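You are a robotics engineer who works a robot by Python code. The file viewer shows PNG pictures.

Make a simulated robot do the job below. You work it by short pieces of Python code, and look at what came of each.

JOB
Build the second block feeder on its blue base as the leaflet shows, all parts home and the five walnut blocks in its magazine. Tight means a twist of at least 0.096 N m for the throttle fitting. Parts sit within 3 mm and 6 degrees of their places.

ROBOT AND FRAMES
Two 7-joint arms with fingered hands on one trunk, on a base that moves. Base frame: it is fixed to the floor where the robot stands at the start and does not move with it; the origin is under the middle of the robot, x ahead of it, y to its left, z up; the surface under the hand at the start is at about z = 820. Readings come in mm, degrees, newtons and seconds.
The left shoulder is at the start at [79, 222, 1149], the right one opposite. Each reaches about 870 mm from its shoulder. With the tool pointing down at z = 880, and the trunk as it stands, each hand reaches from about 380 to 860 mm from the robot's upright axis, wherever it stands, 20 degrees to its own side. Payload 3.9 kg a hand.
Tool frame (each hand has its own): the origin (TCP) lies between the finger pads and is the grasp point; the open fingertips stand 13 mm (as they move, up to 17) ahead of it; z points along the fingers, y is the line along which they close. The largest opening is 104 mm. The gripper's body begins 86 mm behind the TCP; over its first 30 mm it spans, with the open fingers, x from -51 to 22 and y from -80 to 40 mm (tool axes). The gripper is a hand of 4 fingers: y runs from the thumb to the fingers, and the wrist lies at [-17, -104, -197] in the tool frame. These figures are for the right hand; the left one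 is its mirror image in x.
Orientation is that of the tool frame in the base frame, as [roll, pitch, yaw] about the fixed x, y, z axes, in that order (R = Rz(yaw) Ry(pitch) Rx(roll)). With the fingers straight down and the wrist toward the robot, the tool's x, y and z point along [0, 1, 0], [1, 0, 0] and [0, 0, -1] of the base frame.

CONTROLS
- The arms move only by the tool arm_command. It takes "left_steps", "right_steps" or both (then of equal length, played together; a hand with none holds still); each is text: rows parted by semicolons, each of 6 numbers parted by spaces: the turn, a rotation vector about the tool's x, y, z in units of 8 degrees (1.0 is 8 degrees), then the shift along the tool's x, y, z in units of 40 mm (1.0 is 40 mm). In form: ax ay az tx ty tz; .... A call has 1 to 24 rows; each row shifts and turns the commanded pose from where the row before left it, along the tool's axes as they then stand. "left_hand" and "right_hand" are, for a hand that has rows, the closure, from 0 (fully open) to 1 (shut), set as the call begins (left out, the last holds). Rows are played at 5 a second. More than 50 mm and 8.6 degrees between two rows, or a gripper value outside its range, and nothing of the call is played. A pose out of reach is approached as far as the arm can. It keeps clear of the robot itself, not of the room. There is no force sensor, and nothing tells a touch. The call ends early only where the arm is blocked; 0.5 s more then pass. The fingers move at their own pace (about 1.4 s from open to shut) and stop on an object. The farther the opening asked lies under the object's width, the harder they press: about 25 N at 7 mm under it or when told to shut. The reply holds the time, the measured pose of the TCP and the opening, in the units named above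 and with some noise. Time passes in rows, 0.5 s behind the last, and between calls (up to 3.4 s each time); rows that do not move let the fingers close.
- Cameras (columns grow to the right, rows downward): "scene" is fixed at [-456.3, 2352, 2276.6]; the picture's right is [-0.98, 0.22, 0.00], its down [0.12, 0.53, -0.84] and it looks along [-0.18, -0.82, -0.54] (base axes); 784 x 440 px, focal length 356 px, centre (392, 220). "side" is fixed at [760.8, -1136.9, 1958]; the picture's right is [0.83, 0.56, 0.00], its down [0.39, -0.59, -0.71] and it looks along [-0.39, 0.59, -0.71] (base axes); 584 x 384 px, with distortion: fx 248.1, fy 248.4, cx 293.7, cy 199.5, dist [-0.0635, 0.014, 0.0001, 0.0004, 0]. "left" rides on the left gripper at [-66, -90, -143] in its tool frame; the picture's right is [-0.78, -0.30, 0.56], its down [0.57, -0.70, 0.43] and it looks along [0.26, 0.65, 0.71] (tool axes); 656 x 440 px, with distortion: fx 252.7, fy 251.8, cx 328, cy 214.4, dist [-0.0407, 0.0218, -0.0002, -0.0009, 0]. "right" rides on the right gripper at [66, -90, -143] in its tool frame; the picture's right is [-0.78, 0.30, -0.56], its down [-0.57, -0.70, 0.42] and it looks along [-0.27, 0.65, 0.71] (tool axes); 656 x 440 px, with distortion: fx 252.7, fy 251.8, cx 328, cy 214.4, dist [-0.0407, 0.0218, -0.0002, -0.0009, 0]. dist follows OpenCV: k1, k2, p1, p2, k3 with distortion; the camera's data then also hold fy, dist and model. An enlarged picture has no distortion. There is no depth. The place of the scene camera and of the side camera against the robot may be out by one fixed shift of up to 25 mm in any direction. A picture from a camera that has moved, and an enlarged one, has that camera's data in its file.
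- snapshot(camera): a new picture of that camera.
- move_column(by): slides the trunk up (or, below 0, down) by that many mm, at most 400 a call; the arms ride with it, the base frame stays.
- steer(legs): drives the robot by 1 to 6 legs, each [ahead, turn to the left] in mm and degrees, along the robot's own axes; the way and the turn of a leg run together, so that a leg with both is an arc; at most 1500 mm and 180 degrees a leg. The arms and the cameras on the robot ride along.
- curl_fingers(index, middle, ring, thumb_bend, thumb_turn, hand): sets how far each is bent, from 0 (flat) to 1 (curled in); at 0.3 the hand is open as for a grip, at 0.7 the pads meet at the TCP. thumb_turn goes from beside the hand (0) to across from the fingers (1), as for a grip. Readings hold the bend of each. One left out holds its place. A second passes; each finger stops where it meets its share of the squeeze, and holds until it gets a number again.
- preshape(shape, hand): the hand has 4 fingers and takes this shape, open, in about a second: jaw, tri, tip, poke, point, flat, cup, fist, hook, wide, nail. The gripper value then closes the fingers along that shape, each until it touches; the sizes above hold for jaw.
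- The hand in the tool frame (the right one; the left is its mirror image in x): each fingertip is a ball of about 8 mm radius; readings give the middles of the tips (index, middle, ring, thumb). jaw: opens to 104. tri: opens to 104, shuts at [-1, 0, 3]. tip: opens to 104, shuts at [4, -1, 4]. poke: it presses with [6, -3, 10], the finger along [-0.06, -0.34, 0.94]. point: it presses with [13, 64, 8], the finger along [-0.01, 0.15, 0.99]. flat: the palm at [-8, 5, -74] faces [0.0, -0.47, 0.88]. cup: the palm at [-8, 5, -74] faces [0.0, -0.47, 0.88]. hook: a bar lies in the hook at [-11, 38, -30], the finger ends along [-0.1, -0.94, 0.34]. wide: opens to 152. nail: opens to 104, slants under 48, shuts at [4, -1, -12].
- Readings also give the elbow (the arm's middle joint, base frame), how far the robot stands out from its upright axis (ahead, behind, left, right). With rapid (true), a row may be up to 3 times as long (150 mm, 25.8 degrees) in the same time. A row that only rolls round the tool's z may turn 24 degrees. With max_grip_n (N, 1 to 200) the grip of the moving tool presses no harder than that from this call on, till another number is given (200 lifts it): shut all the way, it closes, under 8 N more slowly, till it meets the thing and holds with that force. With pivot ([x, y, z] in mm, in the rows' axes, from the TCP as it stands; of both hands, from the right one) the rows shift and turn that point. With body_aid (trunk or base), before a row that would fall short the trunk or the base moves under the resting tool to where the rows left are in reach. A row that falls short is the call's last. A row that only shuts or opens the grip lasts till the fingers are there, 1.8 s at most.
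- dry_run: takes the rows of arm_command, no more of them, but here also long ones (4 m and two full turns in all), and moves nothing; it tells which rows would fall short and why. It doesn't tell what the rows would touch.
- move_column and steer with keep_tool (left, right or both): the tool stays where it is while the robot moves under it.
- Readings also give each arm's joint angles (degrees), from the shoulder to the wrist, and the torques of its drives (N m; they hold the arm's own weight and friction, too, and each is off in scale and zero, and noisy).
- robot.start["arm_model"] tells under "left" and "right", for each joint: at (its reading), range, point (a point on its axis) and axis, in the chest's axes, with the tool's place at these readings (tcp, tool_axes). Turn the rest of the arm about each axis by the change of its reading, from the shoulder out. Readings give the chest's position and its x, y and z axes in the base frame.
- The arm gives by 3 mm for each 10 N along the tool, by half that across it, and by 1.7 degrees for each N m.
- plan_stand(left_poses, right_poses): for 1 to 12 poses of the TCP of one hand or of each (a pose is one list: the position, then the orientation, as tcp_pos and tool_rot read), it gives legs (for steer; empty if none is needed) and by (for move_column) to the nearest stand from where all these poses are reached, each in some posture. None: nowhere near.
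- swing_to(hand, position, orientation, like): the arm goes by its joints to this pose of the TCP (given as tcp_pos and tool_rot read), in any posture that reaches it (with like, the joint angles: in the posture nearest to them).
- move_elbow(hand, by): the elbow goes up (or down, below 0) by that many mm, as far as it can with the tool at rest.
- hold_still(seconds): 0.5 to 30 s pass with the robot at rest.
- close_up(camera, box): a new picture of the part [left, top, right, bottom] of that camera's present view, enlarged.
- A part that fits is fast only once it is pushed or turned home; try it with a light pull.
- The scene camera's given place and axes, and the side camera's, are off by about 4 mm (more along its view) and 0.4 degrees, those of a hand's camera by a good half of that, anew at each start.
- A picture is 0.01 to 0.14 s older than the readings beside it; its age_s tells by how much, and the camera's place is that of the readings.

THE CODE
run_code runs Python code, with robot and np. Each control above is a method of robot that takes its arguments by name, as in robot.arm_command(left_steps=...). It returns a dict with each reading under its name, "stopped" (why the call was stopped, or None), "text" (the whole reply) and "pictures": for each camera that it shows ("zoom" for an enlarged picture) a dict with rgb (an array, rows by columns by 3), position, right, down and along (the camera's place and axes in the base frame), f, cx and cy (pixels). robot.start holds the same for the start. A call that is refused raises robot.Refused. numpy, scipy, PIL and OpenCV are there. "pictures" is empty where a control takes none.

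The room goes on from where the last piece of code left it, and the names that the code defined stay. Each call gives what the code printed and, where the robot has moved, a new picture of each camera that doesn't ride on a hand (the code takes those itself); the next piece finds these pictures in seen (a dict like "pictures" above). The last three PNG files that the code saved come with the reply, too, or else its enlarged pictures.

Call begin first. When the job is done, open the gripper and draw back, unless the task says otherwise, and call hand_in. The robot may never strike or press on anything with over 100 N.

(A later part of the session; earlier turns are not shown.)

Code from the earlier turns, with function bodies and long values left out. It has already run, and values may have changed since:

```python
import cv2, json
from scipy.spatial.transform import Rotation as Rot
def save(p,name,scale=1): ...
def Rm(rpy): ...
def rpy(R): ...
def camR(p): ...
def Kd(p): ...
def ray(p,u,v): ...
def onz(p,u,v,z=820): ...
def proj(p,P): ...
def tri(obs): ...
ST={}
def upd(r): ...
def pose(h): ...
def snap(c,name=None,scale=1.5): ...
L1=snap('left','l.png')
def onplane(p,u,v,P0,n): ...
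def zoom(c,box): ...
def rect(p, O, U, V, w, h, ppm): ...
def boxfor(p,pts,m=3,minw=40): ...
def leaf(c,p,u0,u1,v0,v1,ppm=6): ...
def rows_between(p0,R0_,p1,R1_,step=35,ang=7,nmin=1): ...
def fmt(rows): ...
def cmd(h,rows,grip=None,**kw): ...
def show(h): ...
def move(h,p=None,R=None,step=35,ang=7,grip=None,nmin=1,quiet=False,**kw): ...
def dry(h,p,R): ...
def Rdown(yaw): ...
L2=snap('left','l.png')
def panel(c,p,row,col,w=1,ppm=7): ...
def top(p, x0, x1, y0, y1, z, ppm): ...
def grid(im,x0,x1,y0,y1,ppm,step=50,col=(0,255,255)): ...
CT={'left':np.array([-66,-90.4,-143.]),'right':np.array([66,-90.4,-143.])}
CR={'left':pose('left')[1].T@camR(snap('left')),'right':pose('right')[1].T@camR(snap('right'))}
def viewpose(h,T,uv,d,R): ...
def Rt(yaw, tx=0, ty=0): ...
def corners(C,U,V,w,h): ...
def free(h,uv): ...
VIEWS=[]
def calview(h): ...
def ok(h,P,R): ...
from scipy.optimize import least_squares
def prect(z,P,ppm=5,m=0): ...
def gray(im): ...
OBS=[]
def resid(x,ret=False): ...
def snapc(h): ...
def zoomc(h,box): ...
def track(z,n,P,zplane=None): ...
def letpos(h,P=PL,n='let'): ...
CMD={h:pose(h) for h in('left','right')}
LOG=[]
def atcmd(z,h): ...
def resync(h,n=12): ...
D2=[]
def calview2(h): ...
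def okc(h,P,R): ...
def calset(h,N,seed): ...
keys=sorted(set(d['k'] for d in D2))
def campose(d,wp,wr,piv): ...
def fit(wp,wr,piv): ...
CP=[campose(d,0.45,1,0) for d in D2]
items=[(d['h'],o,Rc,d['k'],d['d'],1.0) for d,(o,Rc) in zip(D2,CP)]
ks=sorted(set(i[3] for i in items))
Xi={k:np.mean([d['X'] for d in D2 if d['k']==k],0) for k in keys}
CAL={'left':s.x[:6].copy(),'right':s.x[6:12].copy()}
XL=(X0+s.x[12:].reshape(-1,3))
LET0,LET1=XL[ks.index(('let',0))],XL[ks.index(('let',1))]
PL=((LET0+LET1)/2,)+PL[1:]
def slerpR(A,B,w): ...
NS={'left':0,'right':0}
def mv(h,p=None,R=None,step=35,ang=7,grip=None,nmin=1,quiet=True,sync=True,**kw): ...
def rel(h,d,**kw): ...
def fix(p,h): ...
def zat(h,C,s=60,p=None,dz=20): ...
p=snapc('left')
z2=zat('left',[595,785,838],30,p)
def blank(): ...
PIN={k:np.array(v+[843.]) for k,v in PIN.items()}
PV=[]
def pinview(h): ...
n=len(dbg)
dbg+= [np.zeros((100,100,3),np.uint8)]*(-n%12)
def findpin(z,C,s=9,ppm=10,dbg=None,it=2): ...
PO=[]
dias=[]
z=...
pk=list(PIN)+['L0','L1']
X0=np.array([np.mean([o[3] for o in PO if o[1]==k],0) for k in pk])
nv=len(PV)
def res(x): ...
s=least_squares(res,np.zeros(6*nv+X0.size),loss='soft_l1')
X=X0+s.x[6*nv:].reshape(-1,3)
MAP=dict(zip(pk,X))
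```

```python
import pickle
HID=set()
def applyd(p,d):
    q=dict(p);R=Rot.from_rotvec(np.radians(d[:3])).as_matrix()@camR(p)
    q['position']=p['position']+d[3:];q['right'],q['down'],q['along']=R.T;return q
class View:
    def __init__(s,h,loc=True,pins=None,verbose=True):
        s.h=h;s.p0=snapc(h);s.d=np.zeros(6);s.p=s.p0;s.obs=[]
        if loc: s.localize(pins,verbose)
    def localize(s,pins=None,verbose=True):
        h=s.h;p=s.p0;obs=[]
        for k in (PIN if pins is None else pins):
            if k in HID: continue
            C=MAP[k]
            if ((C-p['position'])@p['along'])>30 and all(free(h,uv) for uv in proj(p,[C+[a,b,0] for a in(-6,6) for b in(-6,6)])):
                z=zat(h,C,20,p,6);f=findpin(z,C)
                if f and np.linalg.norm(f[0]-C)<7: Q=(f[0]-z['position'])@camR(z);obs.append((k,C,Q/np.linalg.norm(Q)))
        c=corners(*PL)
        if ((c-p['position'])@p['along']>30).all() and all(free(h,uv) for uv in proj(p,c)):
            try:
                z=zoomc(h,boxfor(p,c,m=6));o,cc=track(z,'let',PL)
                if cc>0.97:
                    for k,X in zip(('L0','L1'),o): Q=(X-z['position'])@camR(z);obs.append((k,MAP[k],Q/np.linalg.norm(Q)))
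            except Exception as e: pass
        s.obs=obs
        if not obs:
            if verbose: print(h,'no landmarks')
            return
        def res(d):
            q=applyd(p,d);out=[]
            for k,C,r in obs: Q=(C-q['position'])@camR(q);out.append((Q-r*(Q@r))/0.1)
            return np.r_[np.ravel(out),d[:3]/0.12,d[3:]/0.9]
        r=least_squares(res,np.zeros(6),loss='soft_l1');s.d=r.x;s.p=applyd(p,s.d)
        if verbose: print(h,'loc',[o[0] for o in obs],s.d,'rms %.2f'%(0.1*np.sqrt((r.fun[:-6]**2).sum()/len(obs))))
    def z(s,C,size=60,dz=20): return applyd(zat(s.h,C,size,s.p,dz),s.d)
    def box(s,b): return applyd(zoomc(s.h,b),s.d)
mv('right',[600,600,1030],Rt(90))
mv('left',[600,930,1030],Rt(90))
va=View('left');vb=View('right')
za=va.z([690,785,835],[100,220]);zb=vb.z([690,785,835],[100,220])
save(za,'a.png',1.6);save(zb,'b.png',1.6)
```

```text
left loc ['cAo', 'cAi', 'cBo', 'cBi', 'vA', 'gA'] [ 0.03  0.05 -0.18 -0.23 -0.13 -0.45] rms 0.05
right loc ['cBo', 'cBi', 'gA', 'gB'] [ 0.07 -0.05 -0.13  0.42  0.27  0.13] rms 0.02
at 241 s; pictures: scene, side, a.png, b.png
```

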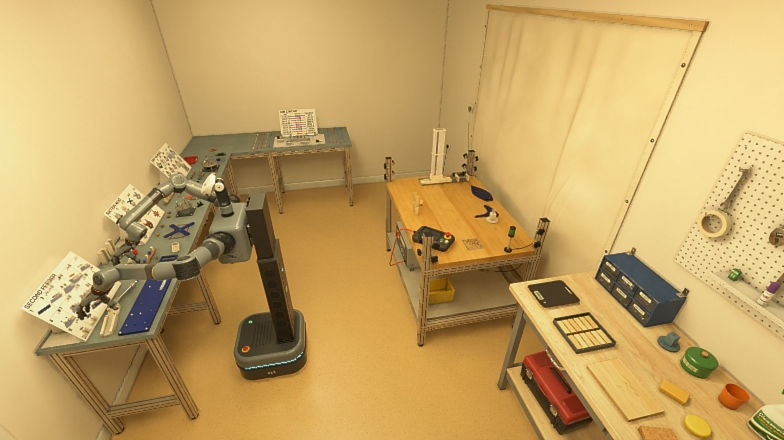

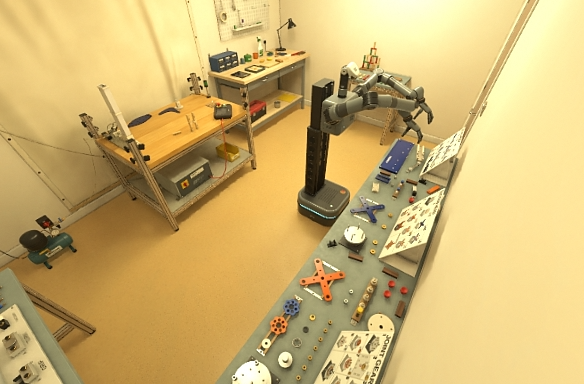

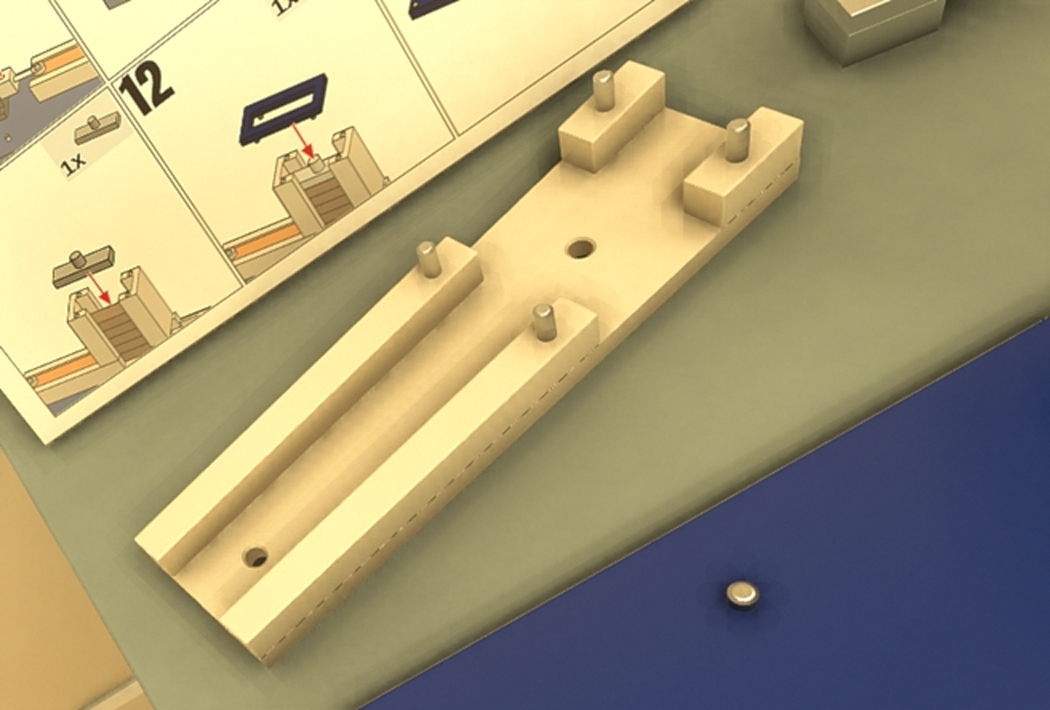

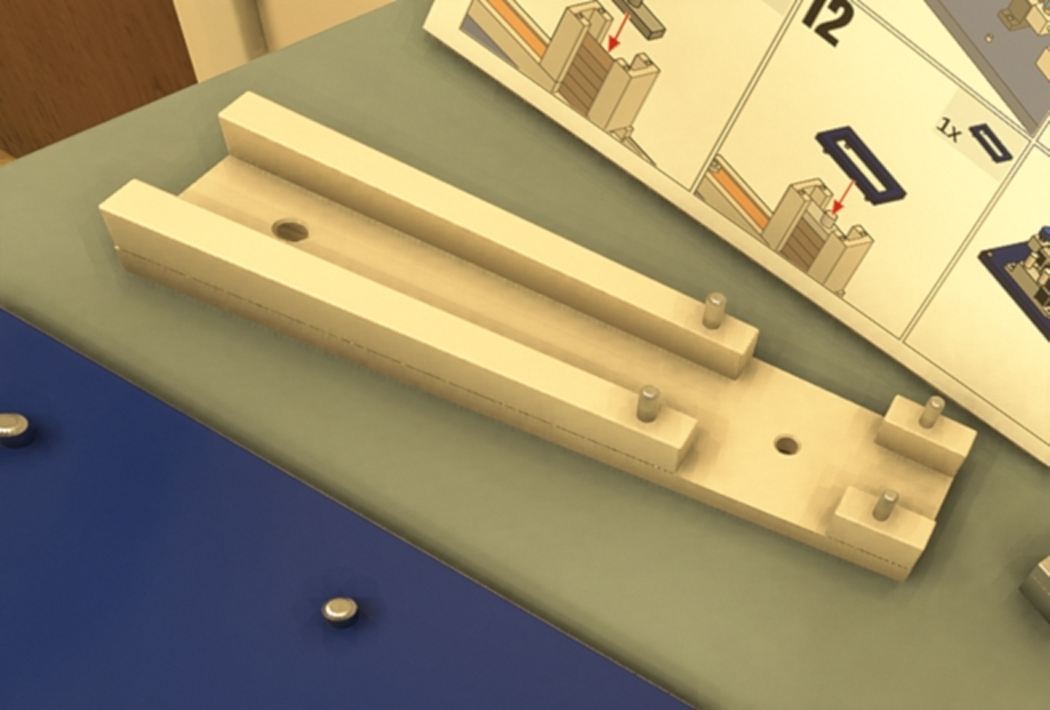

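```python
def T2(pts,*views,sc=1.6):
    out={}
    for n,c in pts.items():
        obs=[(v,(c[2*i]+.5)/sc-.5,(c[2*i+1]+.5)/sc-.5) for i,v in enumerate(views) if c[2*i] is not None]
        X,e=tri(obs);out[n]=X;print(n,X,'%.2f'%e.max())
    return out
G=T2({'hA':(255,557,290,231),'hB':(581,248,787,445),'fo':(135,540,249,91),'fi':(160,562,219,115),'ni':(223,621,134,180),'no':(250,646,99,205),'nb':(268,667,127,270),'nro':(803,119,923,549),'nrb':(798,179,905,581),'fro':(632,61,977,432),'notch1':(598,317,680,447),'notch2':(722,199,834,511),'p1':(425,248,716,298),'p2':(544,311,649,391),'p3':(603,77,936,401),'p4':(738,125,890,496)},za,zb)
ax=G['hA']-G['hB'];print(np.linalg.norm(ax));ax[2]=0;ax/=np.linalg.norm(ax);print(np.degrees(np.arctan2(ax[1],ax[0])))
bx=np.array([ax[1],-ax[0],0])
for n,X in G.items(): print(n,np.array([(X-G['hB'])@bx,(X-G['hB'])@ax,X[2]]))
```

```text
hA [671.75 865.99 829.41] 0.18
hB [699.03 735.99 830.57] 0.23
fo [691.67 892.94 845.24] 0.23
fi [680.44 890.17 845.62] 0.47
ni [652.99 884.33 845.86] 0.47
no [642.3  881.94 846.65] 0.82
nb [643.45 882.49 819.68] 0.22
nro [685.21 682.36 847.65] 0.40
nrb [685.63 681.76 820.21] 0.28
fro [732.83 692.37 847.59] 0.04
notch1 [670.34 753.03 846.21] 0.42
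notch2 [679.66 709.79 846.44] 0.21
p1 [711.09 773.51 860.18] 0.24
p2 [672.88 765.48 860.69] 0.06
p3 [724.69 707.2  861.05] 0.08
p4 [687.33 698.91 860.43] 0.41
132.84141204853105
101.8477374217657
hA [ -0.   132.84 829.41]
hB [  0.     0.   830.57]
fo [ 25.02 155.12 845.24]
fi [ 13.46 154.71 845.62]
ni [-14.59 154.63 845.86]
no [-25.55 154.49 846.65]
nb [-24.31 154.79 819.68]
nro [-24.53 -49.65 847.65]
nrb [-24.25 -50.32 820.21]
fro [ 24.13 -49.63 847.59]
notch1 [-24.58  22.56 846.21]
notch2 [-24.33 -21.66 846.44]
p1 [ 19.51  34.25 860.18]
p2 [-19.53  34.23 860.69]
p3 [ 19.21 -33.44 861.05]
p4 [-19.06 -33.89 860.43]
at 241 s; pictures: none, as the robot has not moved
```

```python
def grip(h,g,n=2,**kw):
    return cmd(h,[np.zeros(6)]*n,g,**kw)
mv('right',[560,560,1050],Rt(90));mv('left',[560,820,1010],Rt(90))
SH={}
for sh in['jaw','tri','tip','nail']:
    upd(robot.preshape(shape=sh,hand='right'));SH[sh]=[]
    for g in[0,0.2,0.35,0.5,0.6,0.7,0.8,0.9,1.0]:
        grip('right',g,1);SH[sh].append((g,ST['right_grip_width'],np.array(ST['right_fingertips'])))
        print(sh,g,ST['right_grip_width'],np.round(ST['right_fingertips']).astype(int).tolist(),ST['right_bend'])
        if g==0.6:
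            p=snapc('left');SH[sh+'_im']=zat('left',CMD['right'][0]+[0,0,50],[170,60],p,170)['rgb']
    grip('right',0,1)
save(np.vstack([np.hstack([SH['jaw_im'],SH['tri_im']]),np.hstack([SH['tip_im'],SH['nail_im']])]),'a.png')
```

```text
jaw 0 103.8 [[12, 60, 3], [-12, 60, 4], [-35, 59, 0], [0, -60, 1]] [0.3, 0.3, 0.3, 0.3, 0.98]
jaw 0.2 81.7 [[10, 47, 4], [-12, 49, 4], [-34, 50, 0], [0, -47, 2]] [0.39, 0.38, 0.38, 0.39, 0.99]
jaw 0.35 68.7 [[11, 41, 4], [-11, 43, 4], [-33, 42, 0], [1, -43, 2]] [0.44, 0.44, 0.44, 0.43, 0.99]
jaw 0.5 50.7 [[9, 33, 5], [-11, 32, 4], [-32, 34, 0], [-1, -35, 3]] [0.5, 0.51, 0.5, 0.51, 1.0]
jaw 0.6 38.6 [[9, 27, 4], [-11, 29, 4], [-32, 29, 0], [0, -25, 3]] [0.56, 0.54, 0.54, 0.57, 1.0]
jaw 0.7 32.6 [[9, 24, 4], [-11, 24, 5], [-32, 24, 0], [0, -23, 3]] [0.58, 0.58, 0.58, 0.58, 1.0]
jaw 0.8 20.6 [[8, 17, 4], [-11, 18, 3], [-31, 20, 0], [0, -17, 2]] [0.64, 0.63, 0.62, 0.62, 1.0]
jaw 0.9 10.8 [[8, 12, 3], [-12, 13, 4], [-32, 12, 0], [0, -13, 2]] [0.67, 0.66, 0.66, 0.66, 1.0]
jaw 1.0 0.0 [[7, 6, 3], [-11, 5, 2], [-29, 4, 2], [0, -5, 2]] [0.71, 0.71, 0.71, 0.7, 1.0]
tri 0 101.2 [[12, 59, 3], [-11, 60, 4], [-30, -7, -53], [0, -60, 2]] [0.31, 0.3, 0.95, 0.3, 0.98]
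tri 0.2 82.5 [[11, 49, 5], [-11, 49, 4], [-30, -7, -54], [2, -51, 3]] [0.38, 0.38, 0.95, 0.39, 0.98]
tri 0.35 66.5 [[11, 41, 4], [-12, 42, 4], [-30, -7, -54], [0, -41, 3]] [0.44, 0.44, 0.95, 0.44, 0.99]
tri 0.5 50.1 [[10, 33, 4], [-11, 33, 4], [-30, -7, -54], [0, -35, 3]] [0.51, 0.51, 0.95, 0.51, 1.0]
tri 0.6 40.2 [[9, 30, 5], [-11, 29, 4], [-30, -7, -54], [0, -28, 2]] [0.53, 0.54, 0.95, 0.55, 1.0]
tri 0.7 30.2 [[10, 23, 4], [-12, 22, 4], [-30, -7, -54], [0, -22, 2]] [0.58, 0.59, 0.95, 0.58, 1.0]
tri 0.8 18.8 [[8, 18, 4], [-12, 18, 4], [-30, -7, -54], [0, -18, 3]] [0.63, 0.63, 0.95, 0.64, 1.0]
tri 0.9 9.4 [[8, 14, 4], [-11, 13, 3], [-30, -7, -53], [0, -13, 3]] [0.66, 0.66, 0.95, 0.67, 1.0]
tri 1.0 0.3 [[7, 7, 3], [-11, 4, 2], [-30, -7, -55], [-1, -3, 2]] [0.7, 0.71, 0.96, 0.7, 1.0]
tip 0 91.5 [[12, 58, 2], [-11, -3, -46], [-30, -7, -54], [0, -60, 1]] [0.32, 0.93, 0.95, 0.35, 0.97]
tip 0.2 84.7 [[10, 46, 5], [-11, -4, -46], [-30, -7, -54], [0, -48, 4]] [0.4, 0.93, 0.95, 0.38, 0.99]
tip 0.35 67.7 [[11, 40, 6], [-11, -3, -46], [-30, -7, -54], [0, -42, 3]] [0.44, 0.93, 0.95, 0.45, 0.99]
tip 0.5 51.5 [[10, 32, 4], [-12, -4, -45], [-30, -7, -54], [-1, -35, 3]] [0.51, 0.93, 0.95, 0.49, 1.0]
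tip 0.6 40.4 [[8, 27, 4], [-11, -3, -46], [-30, -7, -54], [0, -29, 2]] [0.55, 0.93, 0.95, 0.54, 1.0]
tip 0.7 31.8 [[9, 21, 4], [-11, -3, -46], [-30, -7, -54], [0, -23, 2]] [0.6, 0.93, 0.95, 0.57, 1.0]
tip 0.8 22.3 [[8, 16, 4], [-11, -3, -46], [-30, -7, -54], [0, -18, 2]] [0.64, 0.93, 0.95, 0.62, 1.0]
tip 0.9 11.5 [[8, 11, 4], [-11, -3, -46], [-30, -7, -54], [0, -14, 2]] [0.68, 0.93, 0.95, 0.66, 1.0]
tip 1.0 0.2 [[7, 3, 3], [-11, -3, -47], [-30, -6, -55], [-1, -6, 2]] [0.71, 0.94, 0.96, 0.71, 1.0]
nail 0 97.3 [[11, 58, 3], [-11, -4, -46], [-30, -6, -54], [0, -60, 2]] [0.31, 0.93, 0.95, 0.35, 0.97]
nail 0.2 83.5 [[12, 48, 5], [-11, -4, -46], [-30, -6, -54], [1, -48, 3]] [0.39, 0.93, 0.95, 0.38, 0.99]
nail 0.35 69.5 [[10, 38, 3], [-11, -3, -47], [-30, -6, -54], [0, -39, 2]] [0.47, 0.93, 0.95, 0.42, 0.99]
nail 0.5 54.0 [[11, 29, -7], [-10, -3, -48], [-30, -8, -55], [0, -32, -9]] [0.6, 0.94, 0.96, 0.39, 1.0]
nail 0.6 41.6 [[10, 28, -11], [-11, -3, -46], [-30, -7, -53], [0, -30, -13]] [0.64, 0.93, 0.95, 0.42, 1.0]
nail 0.7 32.0 [[9, 22, -12], [-11, -4, -46], [-30, -7, -53], [2, -24, -13]] [0.7, 0.93, 0.95, 0.5, 1.0]
nail 0.8 21.2 [[9, 17, -12], [-11, -2, -46], [-30, -7, -53], [1, -20, -13]] [0.72, 0.93, 0.95, 0.5, 1.0]
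nail 0.9 10.2 [[8, 12, -12], [-11, -2, -46], [-30, -7, -53], [0, -14, -13]] [0.74, 0.93, 0.95, 0.5, 1.0]
nail 1.0 0.0 [[7, 2, -14], [-12, -3, -48], [-30, -6, -56], [0, -6, -14]] [0.77, 0.94, 0.96, 0.56, 1.0]
at 305 s; pictures: scene, side, a.png
```

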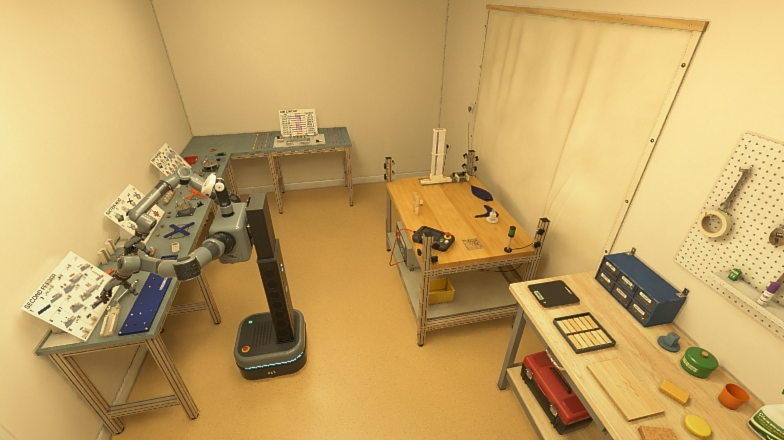

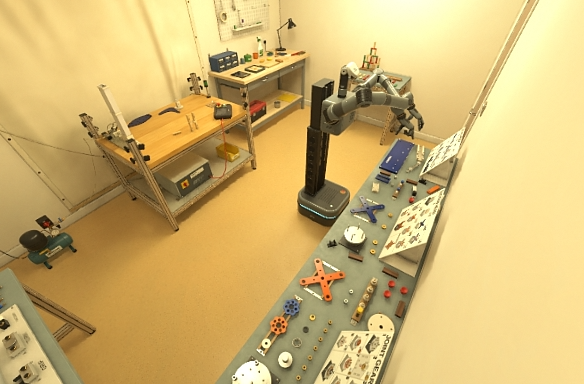

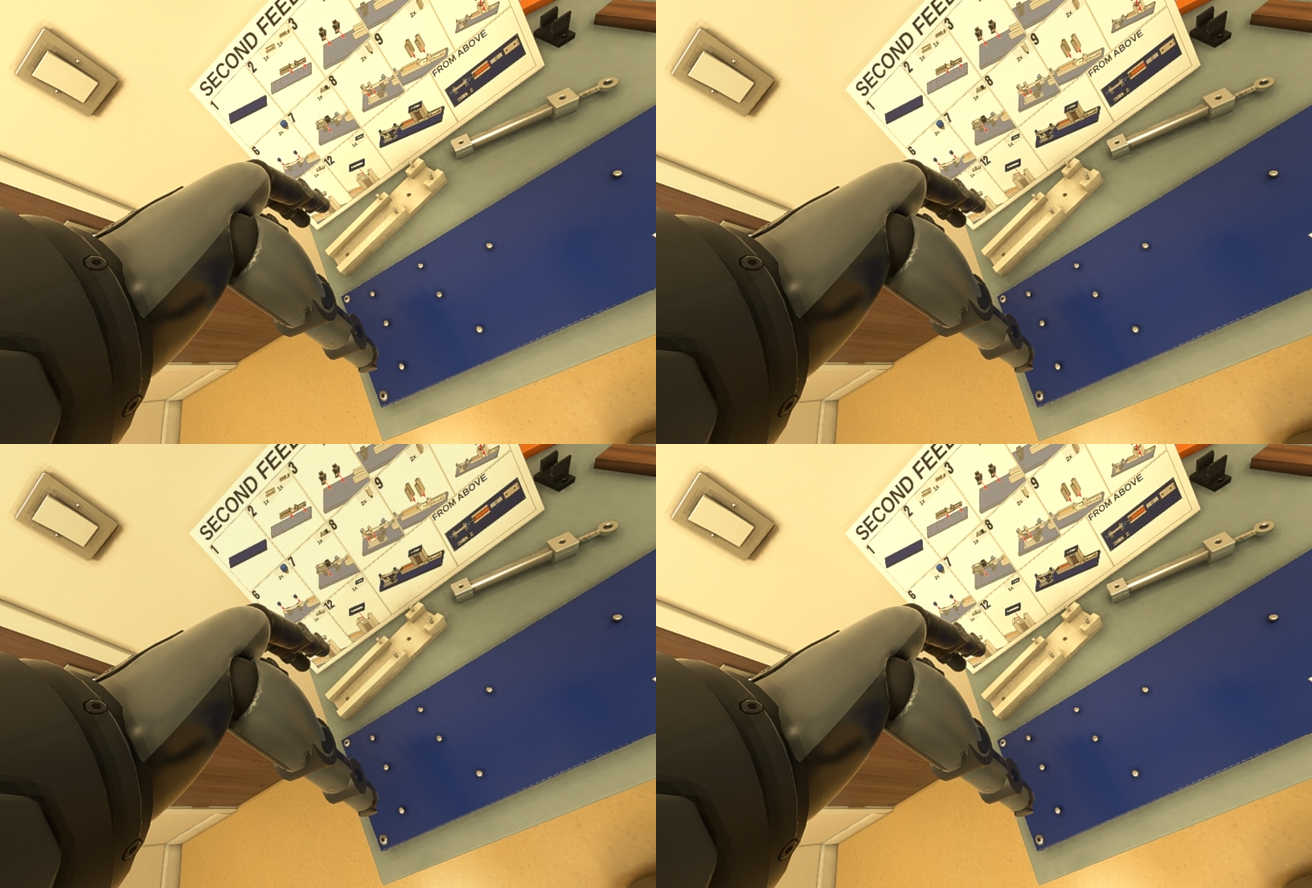

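```python
mv('left',[600,860,1010],Rt(40))
mv('right',[600,560,950],Rt(90))
ims=[]
for sh,g in[('jaw',0.5),('tri',0.75),('tip',0.75),('nail',0.75)]:
    upd(robot.preshape(shape=sh,hand='right'));grip('right',g,1)
    p=snapc('left');z=zat('left',CMD['right'][0]+[-10,0,45],[130,30],p,120)
    im=rect(z,CMD['right'][0]+[90,5,130],np.array([-1.,0,0]),np.array([0,0,-1.]),180,160,3)
    for a_ in range(-80,81,20):
        for b_ in range(-20,121,20): cv2.drawMarker(im,(int((90-a_)*3),int((130-b_)*3)),(0,255,255) if (a_,b_)!=(0,0) else (255,0,0),cv2.MARKER_CROSS,5,1)
    ims.append(im)
save(np.vstack([np.hstack(ims[:2]),np.hstack(ims[2:])]),'a.png');save(p,'b.png');print(p['position'])
```

```text
[ 489.65  888.93 1157.4 ]
at 323 s; pictures: scene, side, a.png, b.png
```

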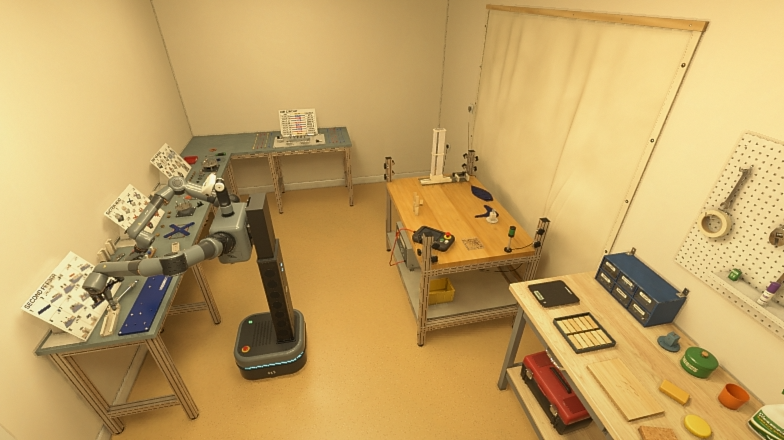

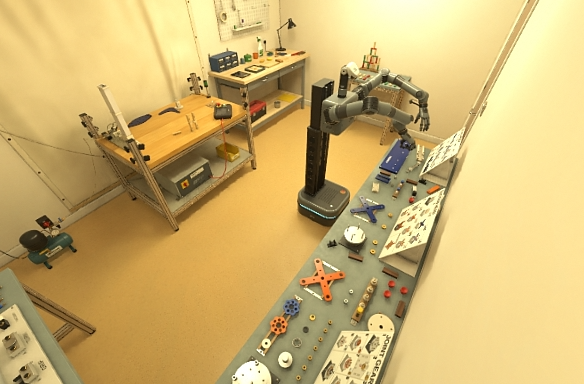

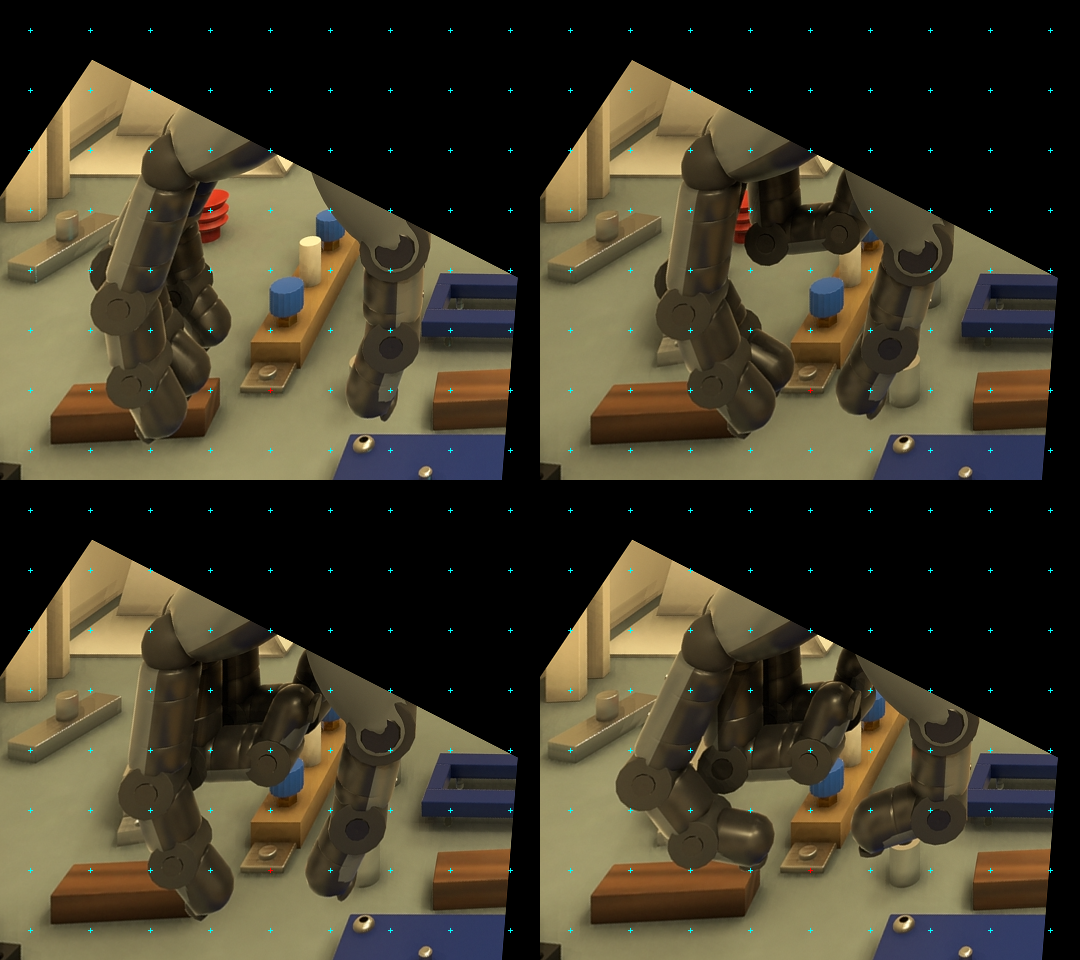

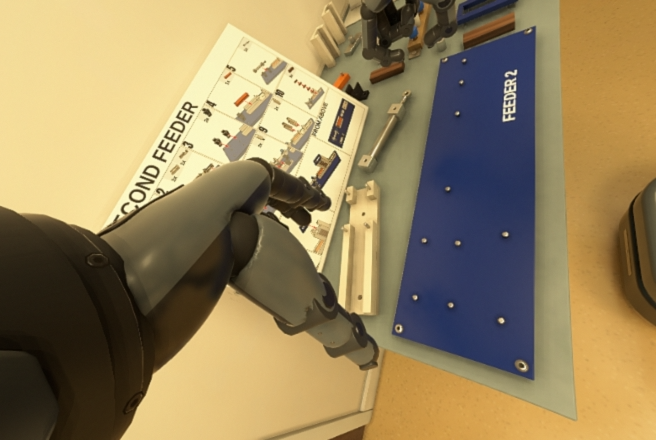

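```python
from scipy.ndimage import map_coordinates
def Rz(a): return Rot.from_euler('z',a,degrees=True).as_matrix()
# primitives: ('b',x0,x1,y0,y1,z0,z1) ('c',cx,cy,r,z0,z1) ('h',cx,cy,r,z) ('y',cx,cz,r,y0,y1)
def inside(M,P):
    o=np.zeros(len(P),bool)
    for m in M:
        if m[0]=='b': o|=(P[:,0]>m[1])&(P[:,0]<m[2])&(P[:,1]>m[3])&(P[:,1]<m[4])&(P[:,2]>m[5])&(P[:,2]<m[6])
        elif m[0]=='c': o|=((P[:,0]-m[1])**2+(P[:,1]-m[2])**2<m[3]**2)&(P[:,2]>m[4])&(P[:,2]<m[5])
        elif m[0]=='y': o|=((P[:,0]-m[1])**2+(P[:,2]-m[2])**2<m[3]**2)&(P[:,1]>m[4])&(P[:,1]<m[5])
    return o
def specs(M,cam,ds):
    S=[] # (prim, coef matrix 3 x nparam, tangent, n1, n2, kind)
    for i,m in enumerate(M):
        v=np.array(m[1:],float)
        def add(A,t,n1,n2,k): 
            B=np.zeros((3,6));B[:,:A.shape[1]]=A;S.append((i,B,t,n1,n2,k))
        E=np.eye(3)
        if m[0]=='b':
            for a in range(3):
                b,c=[k for k in range(3) if k!=a];L=v[2*a+1]-v[2*a];n=max(1,int(L/ds))
                for jb in(0,1):
                    for jc in(0,1):
                        for f in (np.arange(n)+.5)/n:
                            A=np.zeros((3,6));A[a,2*a]=1-f;A[a,2*a+1]=f;A[b,2*b+jb]=1;A[c,2*c+jc]=1
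                            add(A,E[a],E[b],E[c],0)
        else:
            ax=1 if m[0]=='y' else 2;b,c=(0,2) if ax==1 else (0,1)
            n=max(12,int(2*np.pi*v[2]/ds*1.5))
            for j in((3,) if m[0]=='h' else(3,4)):
                for th in np.arange(n)/n*2*np.pi:
                    A=np.zeros((3,6));A[b,0]=1;A[c,1]=1;A[b,2]=np.cos(th);A[c,2]=np.sin(th);A[ax,j]=1
                    add(A,-np.sin(th)*E[b]+np.cos(th)*E[c],np.cos(th)*E[b]+np.sin(th)*E[c],E[ax],1 if m[0]=='h' else 0)
            if m[0]!='h':
                d=np.array([cam[b]-v[0],cam[c]-v[1]]);a0=np.arctan2(d[1],d[0]);da=np.arccos(min(1,v[2]/np.linalg.norm(d)))
                n=max(2,int((v[4]-v[3])/ds*1.5))
                for th in(a0+da,a0-da):
                    for f in (np.arange(n)+.5)/n:
                        A=np.zeros((3,6));A[b,0]=1;A[c,1]=1;A[b,2]=np.cos(th);A[c,2]=np.sin(th);A[ax,3]=1-f;A[ax,4]=f
                        add(A,E[ax],np.cos(th)*E[b]+np.sin(th)*E[c],E[ax],2)
    return [np.array(x) for x in zip(*S)]
def pv(M): return np.array([list(m[1:])+[0]*(7-len(m)) for m in M],float)
def caps(st,h):
    p=np.array(st[h+'_tcp_pos']);R=Rm(st[h+'_tool_rot']);out=[]
    for i,t in enumerate(np.array(st[h+'_fingertips'])):
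        if t[2]<-30: ch=[t,t+[0,20,10],t+[0,35,5]]
        elif i<3: ch=[t+[0,0,2],t+[0,14,-12],np.array([t[0],max(t[1]*.75+28,40),-35]),np.array([t[0],40,-80])]
        else: ch=[t+[0,0,2],t+[0,-9,-18],np.array([0,t[1]*.55-28,-48]),np.array([0,-35,-75]),np.array([0,-40,-110])]
        for j,(a,b) in enumerate(zip(ch[:-1],ch[1:])):
            for f in np.linspace(0,1,5): out.append(np.r_[p+R@(a+(b-a)*f),10 if (j==0 or (j==1 and i<3)) else (13 if i<3 or j==1 else 20)])
    return np.array(out)
def visible(M,pos,R,z,ds=3,occ=(),bottom=True):
    cam=R.T@(z['position']-pos);I,A,T,N1,N2,K=specs(M,cam,ds);P=np.einsum('nij,nj->ni',A,pv(M)[I])
    cnt=sum(inside(M,P+0.15*(a*N1+b*N2)).astype(int) for a in(-1,1) for b in(-1,1))
    keep=(K>0)|(cnt==1)|(cnt==3)
    if not bottom: keep&=P[:,2]>0.1
    D=cam-P;Ln=np.linalg.norm(D,axis=1);D/=Ln[:,None];P2=P+np.where(K[:,None]==2,0.1*N1,0)
    for t in np.r_[0.4,0.8,np.arange(1.5,20,1.),np.arange(20,120,2.5)]: keep&=~inside(M,P2+D*t)
    W=P@R.T+pos;Dw=D@R.T
    for (M2,p2,R2) in occ:
        Pl=(W-p2)@R2;Dl=Dw@R2
        for t in np.r_[np.arange(0.8,20,1.),np.arange(20,150,2.5)]: keep&=~inside(M2,Pl+Dl*t)
    if 'st' in z:
        for h in('left','right'):
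            for c in caps(z['st'],h):
                t=np.clip(((c[:3]-W)*Dw).sum(1),0,Ln);keep&=np.linalg.norm(W+Dw*t[:,None]-c[:3],axis=1)>c[3]
    if keep.any():
        uv=np.atleast_2d(proj(z,W));H,Wd=z['rgb'].shape[:2];keep&=(uv[:,0]>3)&(uv[:,0]<Wd-4)&(uv[:,1]>3)&(uv[:,1]<H-4)
    return I[keep],A[keep],T[keep],np.where((cnt==3)&(K==0),0.5,1)[keep]
def pj(z,W):
    Q=(W-z['position'])@camR(z);return Q[:,:2]/Q[:,2:]*z['f']+[z['cx'],z['cy']],Q[:,2]/z['f']
def fitmodel(mf,pos,R,zs,par=None,free_=(),sig=(5,5,5,5,5,5),ranges=(4,2.5,1.5,1,0.7,0.5),ds=3,occ=(),bottom=True,verbose=True,psig=3,prior=None):
    par=dict(par or {});pos=np.array(pos,float);pos0,R00=prior or (pos.copy(),R.copy());par0=dict(par);sig=np.array(sig,float)
    G=[cv2.GaussianBlur(np.sqrt(z['rgb'].astype(np.float32)),(0,0),0.9) for z in zs]
    for rg in ranges:
        M=mf(**par);dat=[]
        for z,g in zip(zs,G):
            I,A,T,w=visible(M,pos,R,z,ds,occ,bottom)
            if len(I)==0: continue
            W=np.einsum('nij,nj->ni',A,pv(M)[I])@R.T+pos;uv,sc=pj(z,W);t=pj(z,W+T@R.T*.5)[0]-uv
            tl=np.linalg.norm(t,axis=1);t/=tl[:,None]+1e-9;n=np.c_[-t[:,1],t[:,0]];w=w*(tl*sc>0.12)
            k=max(2.0,rg/sc.mean());s=np.arange(-np.ceil(k)-1,np.ceil(k)+1.01,0.5)
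            pr=0
            for o in(-1.5,0,1.5):
                xy=uv[:,None]+n[:,None]*s[None,:,None]+t[:,None]*o
                pr=pr+np.stack([map_coordinates(g[...,c],[xy[...,1],xy[...,0]],order=1,mode='nearest') for c in range(3)],-1)/3
            gr=np.linalg.norm(pr[:,2:]-pr[:,:-2],axis=2);s=s[1:-1]
            pk_=np.zeros_like(gr,bool);pk_[:,1:-1]=(gr[:,1:-1]>=gr[:,2:])&(gr[:,1:-1]>gr[:,:-2])
            sco=np.where(pk_,np.minimum(gr,1.2)**0.8*np.exp(-0.5*(s/k*1.3)**2),0);j=np.clip(sco.argmax(1),1,len(s)-2);ar=np.arange(len(j))
            a,b,c=gr[ar,j-1],gr[ar,j],gr[ar,j+1];off=s[j]+0.5*np.clip(0.5*(a-c)/np.minimum(a-2*b+c,-1e-6),-1,1)
            w=w*np.clip((b-0.08)/0.35,0,1)*(sco.max(1)>0)
            dat.append((z,I,A,n,uv+n*off[:,None],sc,w))
        def unpack(x):
            p2=dict(par)
            for k_,d in zip(free_,x[6:]): p2[k_]=par[k_]+d
            return pos+x[:3],Rot.from_rotvec(np.radians(x[3:6])).as_matrix()@R,p2
        sg=max(0.12,rg*0.22)
        def res(x,raw=False):
            p_,R_,p2=unpack(x);V=pv(mf(**p2));out=[]
            for z,I,A,n,tg,sc,w in dat:
                uv=pj(z,np.einsum('nij,nj->ni',A,V[I])@R_.T+p_)[0];e=((uv-tg)*n).sum(1)*sc
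                out.append(e[w>0.3] if raw else w*np.sign(e)*np.sqrt(np.log1p((e/sg)**2)))
            if raw: return np.concatenate(out)
            return np.r_[np.concatenate(out),(p_-pos0)/sig[:3],np.degrees(Rot.from_matrix(R_@R00.T).as_rotvec())/sig[3:],[(p2[k_]-par0[k_])/psig for k_ in free_]]
        s=least_squares(res,np.zeros(6+len(free_)),max_nfev=25);e=res(s.x,True);pos,R,par=unpack(s.x)
    cov=np.linalg.inv(s.jac.T@s.jac)
    if verbose: print('fit',pos,'rpy',rpy(R),'n',len(e),'in %.2f'%(np.abs(e)<0.25).mean(),'sd',np.sqrt(np.diag(cov))[:6]*3,{k:round(par[k],1) for k in free_})
    return pos,R,par
def overlay(z,items,scale=1.5,occ=(),ds=2):
    im=cv2.resize(z['rgb'],None,fx=scale,fy=scale,interpolation=cv2.INTER_CUBIC)
    for it in items:
        M,pos,R=it[:3];col=it[3] if len(it)>3 else (255,0,255)
        I,A,T,w=visible(M,pos,R,z,ds,occ)
        if len(I)==0: continue
        for u,v in np.atleast_2d(proj(z,np.einsum('nij,nj->ni',A,pv(M)[I])@R.T+pos)): cv2.circle(im,(int(((u+.5)*scale-.5)*8),int(((v+.5)*scale-.5)*8)),7,col,-1,cv2.LINE_AA,3)
    return im
def m_guide(w=25,wi=14,y0=-50,y1=155,n=22,f=10,H=26.5,px=19.3,py=34,ph=14,pr=2.5,hr=3.5):
    M=[('b',-w,w,y0,y1,0,f),('h',0,0,hr,f),('h',0,132.5,hr,f)]
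    for a,b in((wi,w),(-w,-wi)): M+=[('b',a,b,n,y1,f,H),('b',a,b,y0,-n,f,H)]
    return M+[('c',a*px,b*py,pr,H,H+ph) for a in(-1,1) for b in(-1,1)]
import inspect
def defaults(f): return {k:v.default for k,v in inspect.signature(f).parameters.items()}
pg=defaults(m_guide)
gp,gR,pg=fitmodel(m_guide,[699,736,820],Rz(11.85),[za,zb],pg,list(pg),ranges=(1.5,1,0.7,0.5,0.5))
save(np.hstack([overlay(z,[(m_guide(**pg),gp,gR)],1.0) for z in(za,zb)]),'a.png')
```

```text
fit [699.76 736.11 819.4 ] rpy [-0.46 -0.67 11.85] n 1225 in 0.62 sd [0.11 0.05 0.27 0.08 0.19 0.04] {'w': np.float64(24.8), 'wi': np.float64(13.7), 'y0': np.float64(-50.0), 'y1': np.float64(155.2), 'n': np.float64(22.1), 'f': np.float64(10.5), 'H': np.float64(27.0), 'px': np.float64(19.3), 'py': np.float64(34.0), 'ph': np.float64(14.3), 'pr': np.float64(2.5), 'hr': np.float64(3.2)}
at 323 s; pictures: a.png
```

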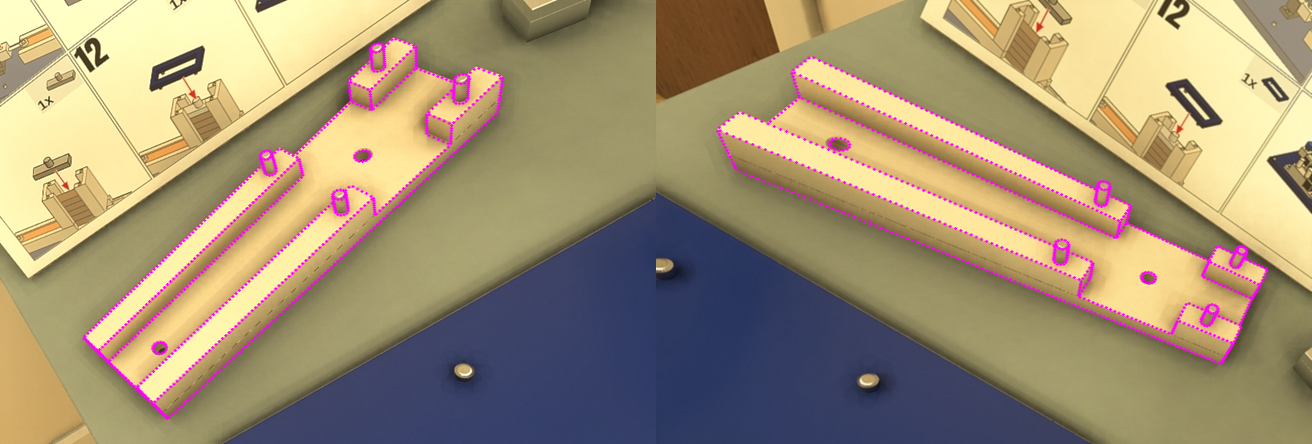

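```python
pg=dict(w=24.8,wi=13.7,y0=-50,y1=155,n=22,f=10.3,H=27,px=19.3,py=34,ph=14,pr=2.5,hr=3.2)
MG=m_guide(**pg);gp=np.array([699.5,736.1,820]);gR=Rz(11.85)
upd(robot.preshape(shape='jaw',hand='right'))
mv('right',[600,500,1000],Rt(90))
def G_(w): return 1-w/104
gpos=gp+gR@[0,52,0]
print(okc('left',gpos+[0,0,19],Rt(101.85)),okc.t[:200])
mv('left',gpos+[-20,0,150],Rt(101.85),grip=G_(70))
mv('left',gpos+[0,0,60]);show('left')
mv('right',[620,560,960],Rt(90))
vb=View('right');save(vb.z(gpos+[0,0,40],[130,200],100),'b.png',1.5)
va=View('left');save(va.p,'a.png',1.5)
```

```text
True every row is in reach
left fingertips at the last pose, as now bent (base frame): [[749.0, 788.0, 836.0], [745.0, 810.0, 835.0], [741.0, 834.0, 839.0], [630.0, 775.0, 838.0]]
left [688.1, 787.3, 880.2] [-180.0, 0.0, 101.6] w 71.3 q [98.1, 69.5, -123.0, 101.5, 53.7, -38.2, 90.2] t 329.2
right loc ['gA', 'gB'] [ 0.06 -0.07  0.09  1.55  1.78 -0.34] rms 0.02
left no landmarks
at 333 s; pictures: scene, side, b.png, a.png
```

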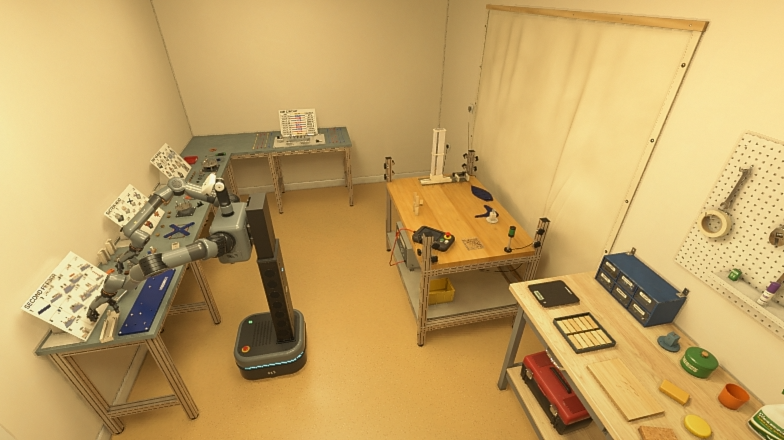

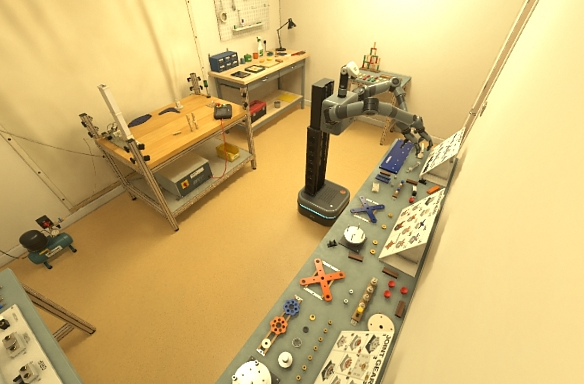

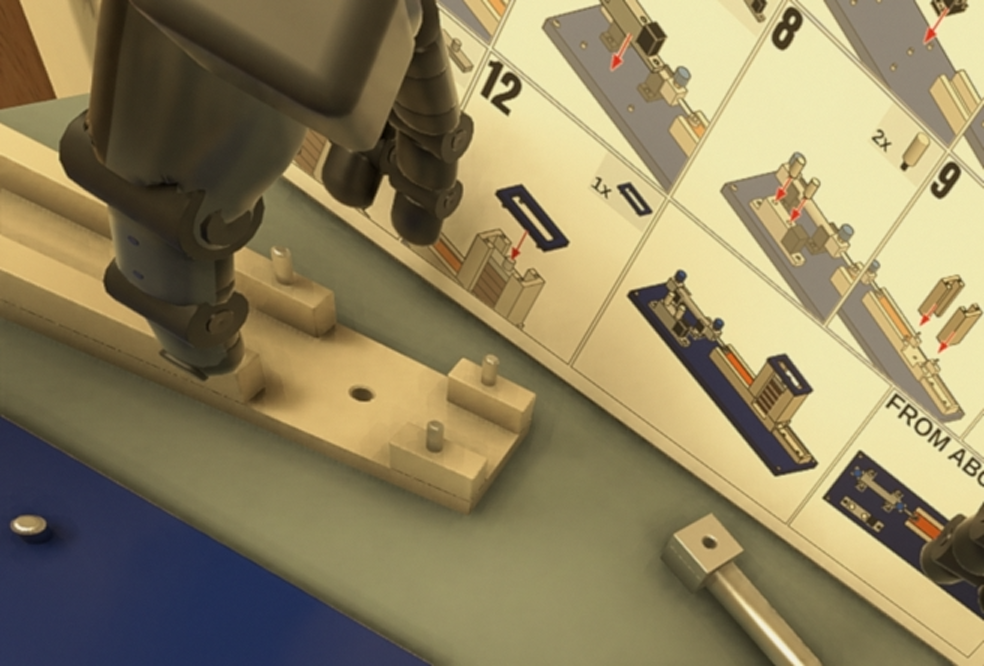

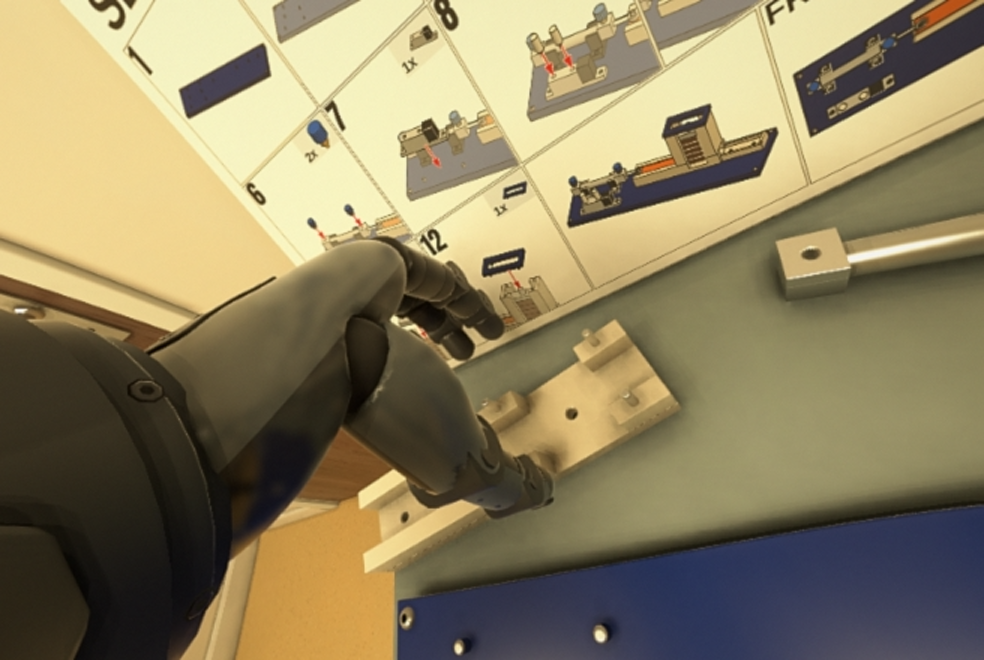

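```python
POLY=np.array([(-5,200),(95,226),(185,176),(268,148),(345,200),(345,245),(388,345),(385,378),(330,368),(268,340),(232,300),(165,385),(140,445),(-5,445)],np.float32)
def free(h,uv):
    u,v=uv
    if not(8<u<648 and 8<v<432): return False
    if h=='right': u=656-u
    return cv2.pointPolygonTest(POLY,(float(u),float(v)),False)<0
_vis0=visible
def visible(M,pos,R,z,ds=3,occ=(),bottom=True):
    I,A,T,w=_vis0(M,pos,R,z,ds,occ,bottom)
    if 'h' in z and len(I):
        Q=(np.einsum('nij,nj->ni',A,pv(M)[I])@R.T+pos-z['position'])@camR(z);uv=Q[:,:2]/Q[:,2:]*250+[328,214.4]
        if z['h']=='right': uv[:,0]=656-uv[:,0]
        P2=np.array([(-50,200),(95,226),(185,176),(268,150),(275,215),(305,260),(335,305),(320,340),(268,340),(232,300),(165,385),(140,480),(-50,480)],np.float32)
        k=np.array([cv2.pointPolygonTest(P2,(float(u),float(v)),False)<0 for u,v in uv]);return I[k],A[k],T[k],w[k]
    return I,A,T,w
def tips(h): print(h,'w',ST[h+'_grip_width'],ST[h+'_fingertips'],'tq',ST[h+'_joint torques'])
mv('left',gpos+[0,0,19.5],step=10);tips('left')
grip('left',1.0,3);tips('left');show('left')
va=View('left');vb=View('right')
def partzoom(v,M,pos,R,m=6):
    P=pv(M);pts=[]
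    for m_ in M:
        if m_[0]=='b': pts+=[[x,y,z] for x in m_[1:3] for y in m_[3:5] for z in m_[5:7]]
        elif m_[0]=='c': pts+=[[m_[1]+a*m_[3],m_[2]+b*m_[3],z] for a in(-1,1) for b in(-1,1) for z in m_[4:6]]
        elif m_[0]=='y': pts+=[[m_[1]+a*m_[3],y,m_[2]+b*m_[3]] for a in(-1,1) for b in(-1,1) for y in m_[4:6]]
    return v.box(boxfor(v.p,np.array(pts,float)@R.T+pos,m=m))
za=partzoom(va,MG,gp,gR);zb=partzoom(vb,MG,gp,gR)
p1,R1_,_=fitmodel(m_guide,gp,gR,[za,zb],pg)
save(np.hstack([overlay(z,[(MG,p1,R1_)],1.0,ds=4) for z in(za,zb)]),'a.png')
```

```text
left w 71.3 [[-11.2, 41.2, 3.9], [10.6, 43.5, 3.3], [32.8, 43.5, -0.2], [0.3, -42.9, 2.6]] tq [17.53, 3.69, 7.17, -2.39, -0.93, 0.07, 0.23]
left w 38.1 [[-7.9, 15.1, 5.4], [10.9, 27.0, 4.4], [31.5, 27.8, 0.4], [-0.6, -37.8, 2.2]] tq [15.25, 3.01, 5.57, -1.63, -0.6, -0.09, 0.13]
left [689.3, 787.9, 841.3] [179.7, 0.1, 101.5] w 38.1 q [92.1, 67.1, -121.7, 98.4, 47.3, -36.4, 95.0] t 338.9
left no landmarks
right loc ['gA', 'gB', 'tB'] [ 0.11  0.01  0.09 -0.09 -2.17 -0.62] rms 0.12
fit [696.56 735.13 822.1 ] rpy [ 0.01  7.49 11.84] n 173 in 0.36 sd [0.42 0.35 0.59 0.28 0.34 0.17] {}
at 342 s; pictures: scene, side, a.png
```

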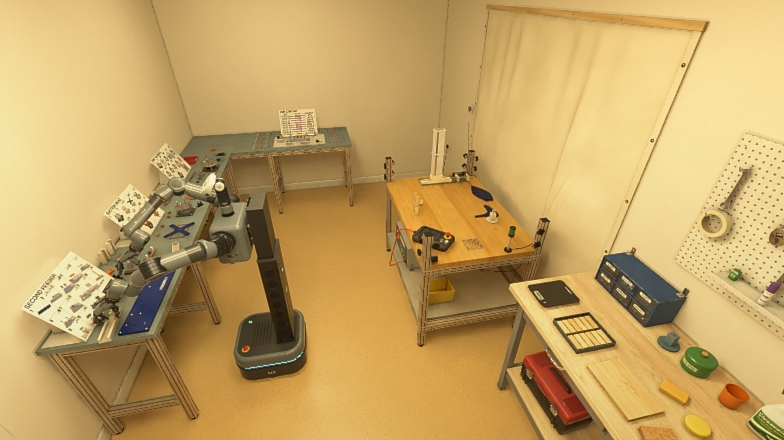

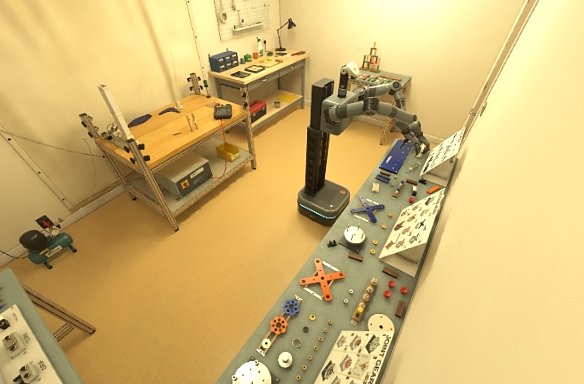

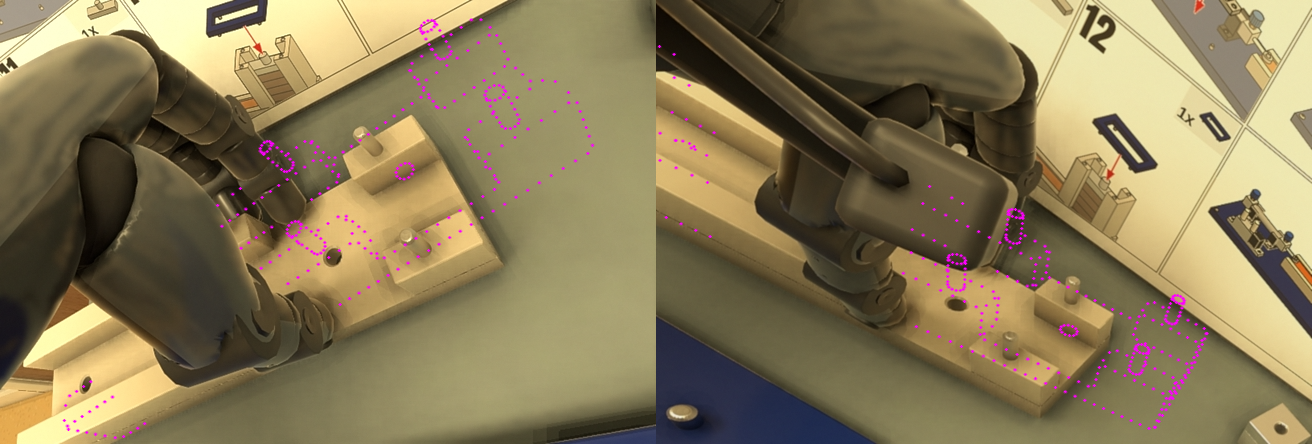

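```python
q=dict(va.p0);R_=Rm([-180,0,101.6]);q['position']=np.array([688.1,787.3,880.2])+R_@(CT['left']+CR['left']@CAL['left'][3:]);q['right'],q['down'],q['along']=(R_@CR['left']).T
print('before descent hole B',onz(q,571/1.5,413/1.5,830),'hole A',onz(q,405/1.5,517/1.5,830))
print('now',onz(za,332,257,830),onz(zb,956-656,304,830),onz(za,86,385,830))
print('L1 first view',onz(L1,657/1.5,293/1.5,830),'L2',onz(L2,714/1.5,355/1.5,830))
print(za['position'],za['f'],za['cx'],za['cy'],va.p0['position'],CMD['left'][0])
```

```text
before descent hole B [686.32 771.25 830.  ] hole A [657.79 899.42 830.  ]
now [678.6  770.53 830.  ] [679.24 770.64 830.  ] [664.14 899.22 830.  ]
L1 first view [702.18 737.82 830.  ] L2 [702.56 740.66 830.  ]
[610.06 702.71 986.89] 496.2 270.9 142.8 [609.65 702.91 987.19] [688.71 787.12 839.56]
at 342 s; pictures: none, as the robot has not moved
```

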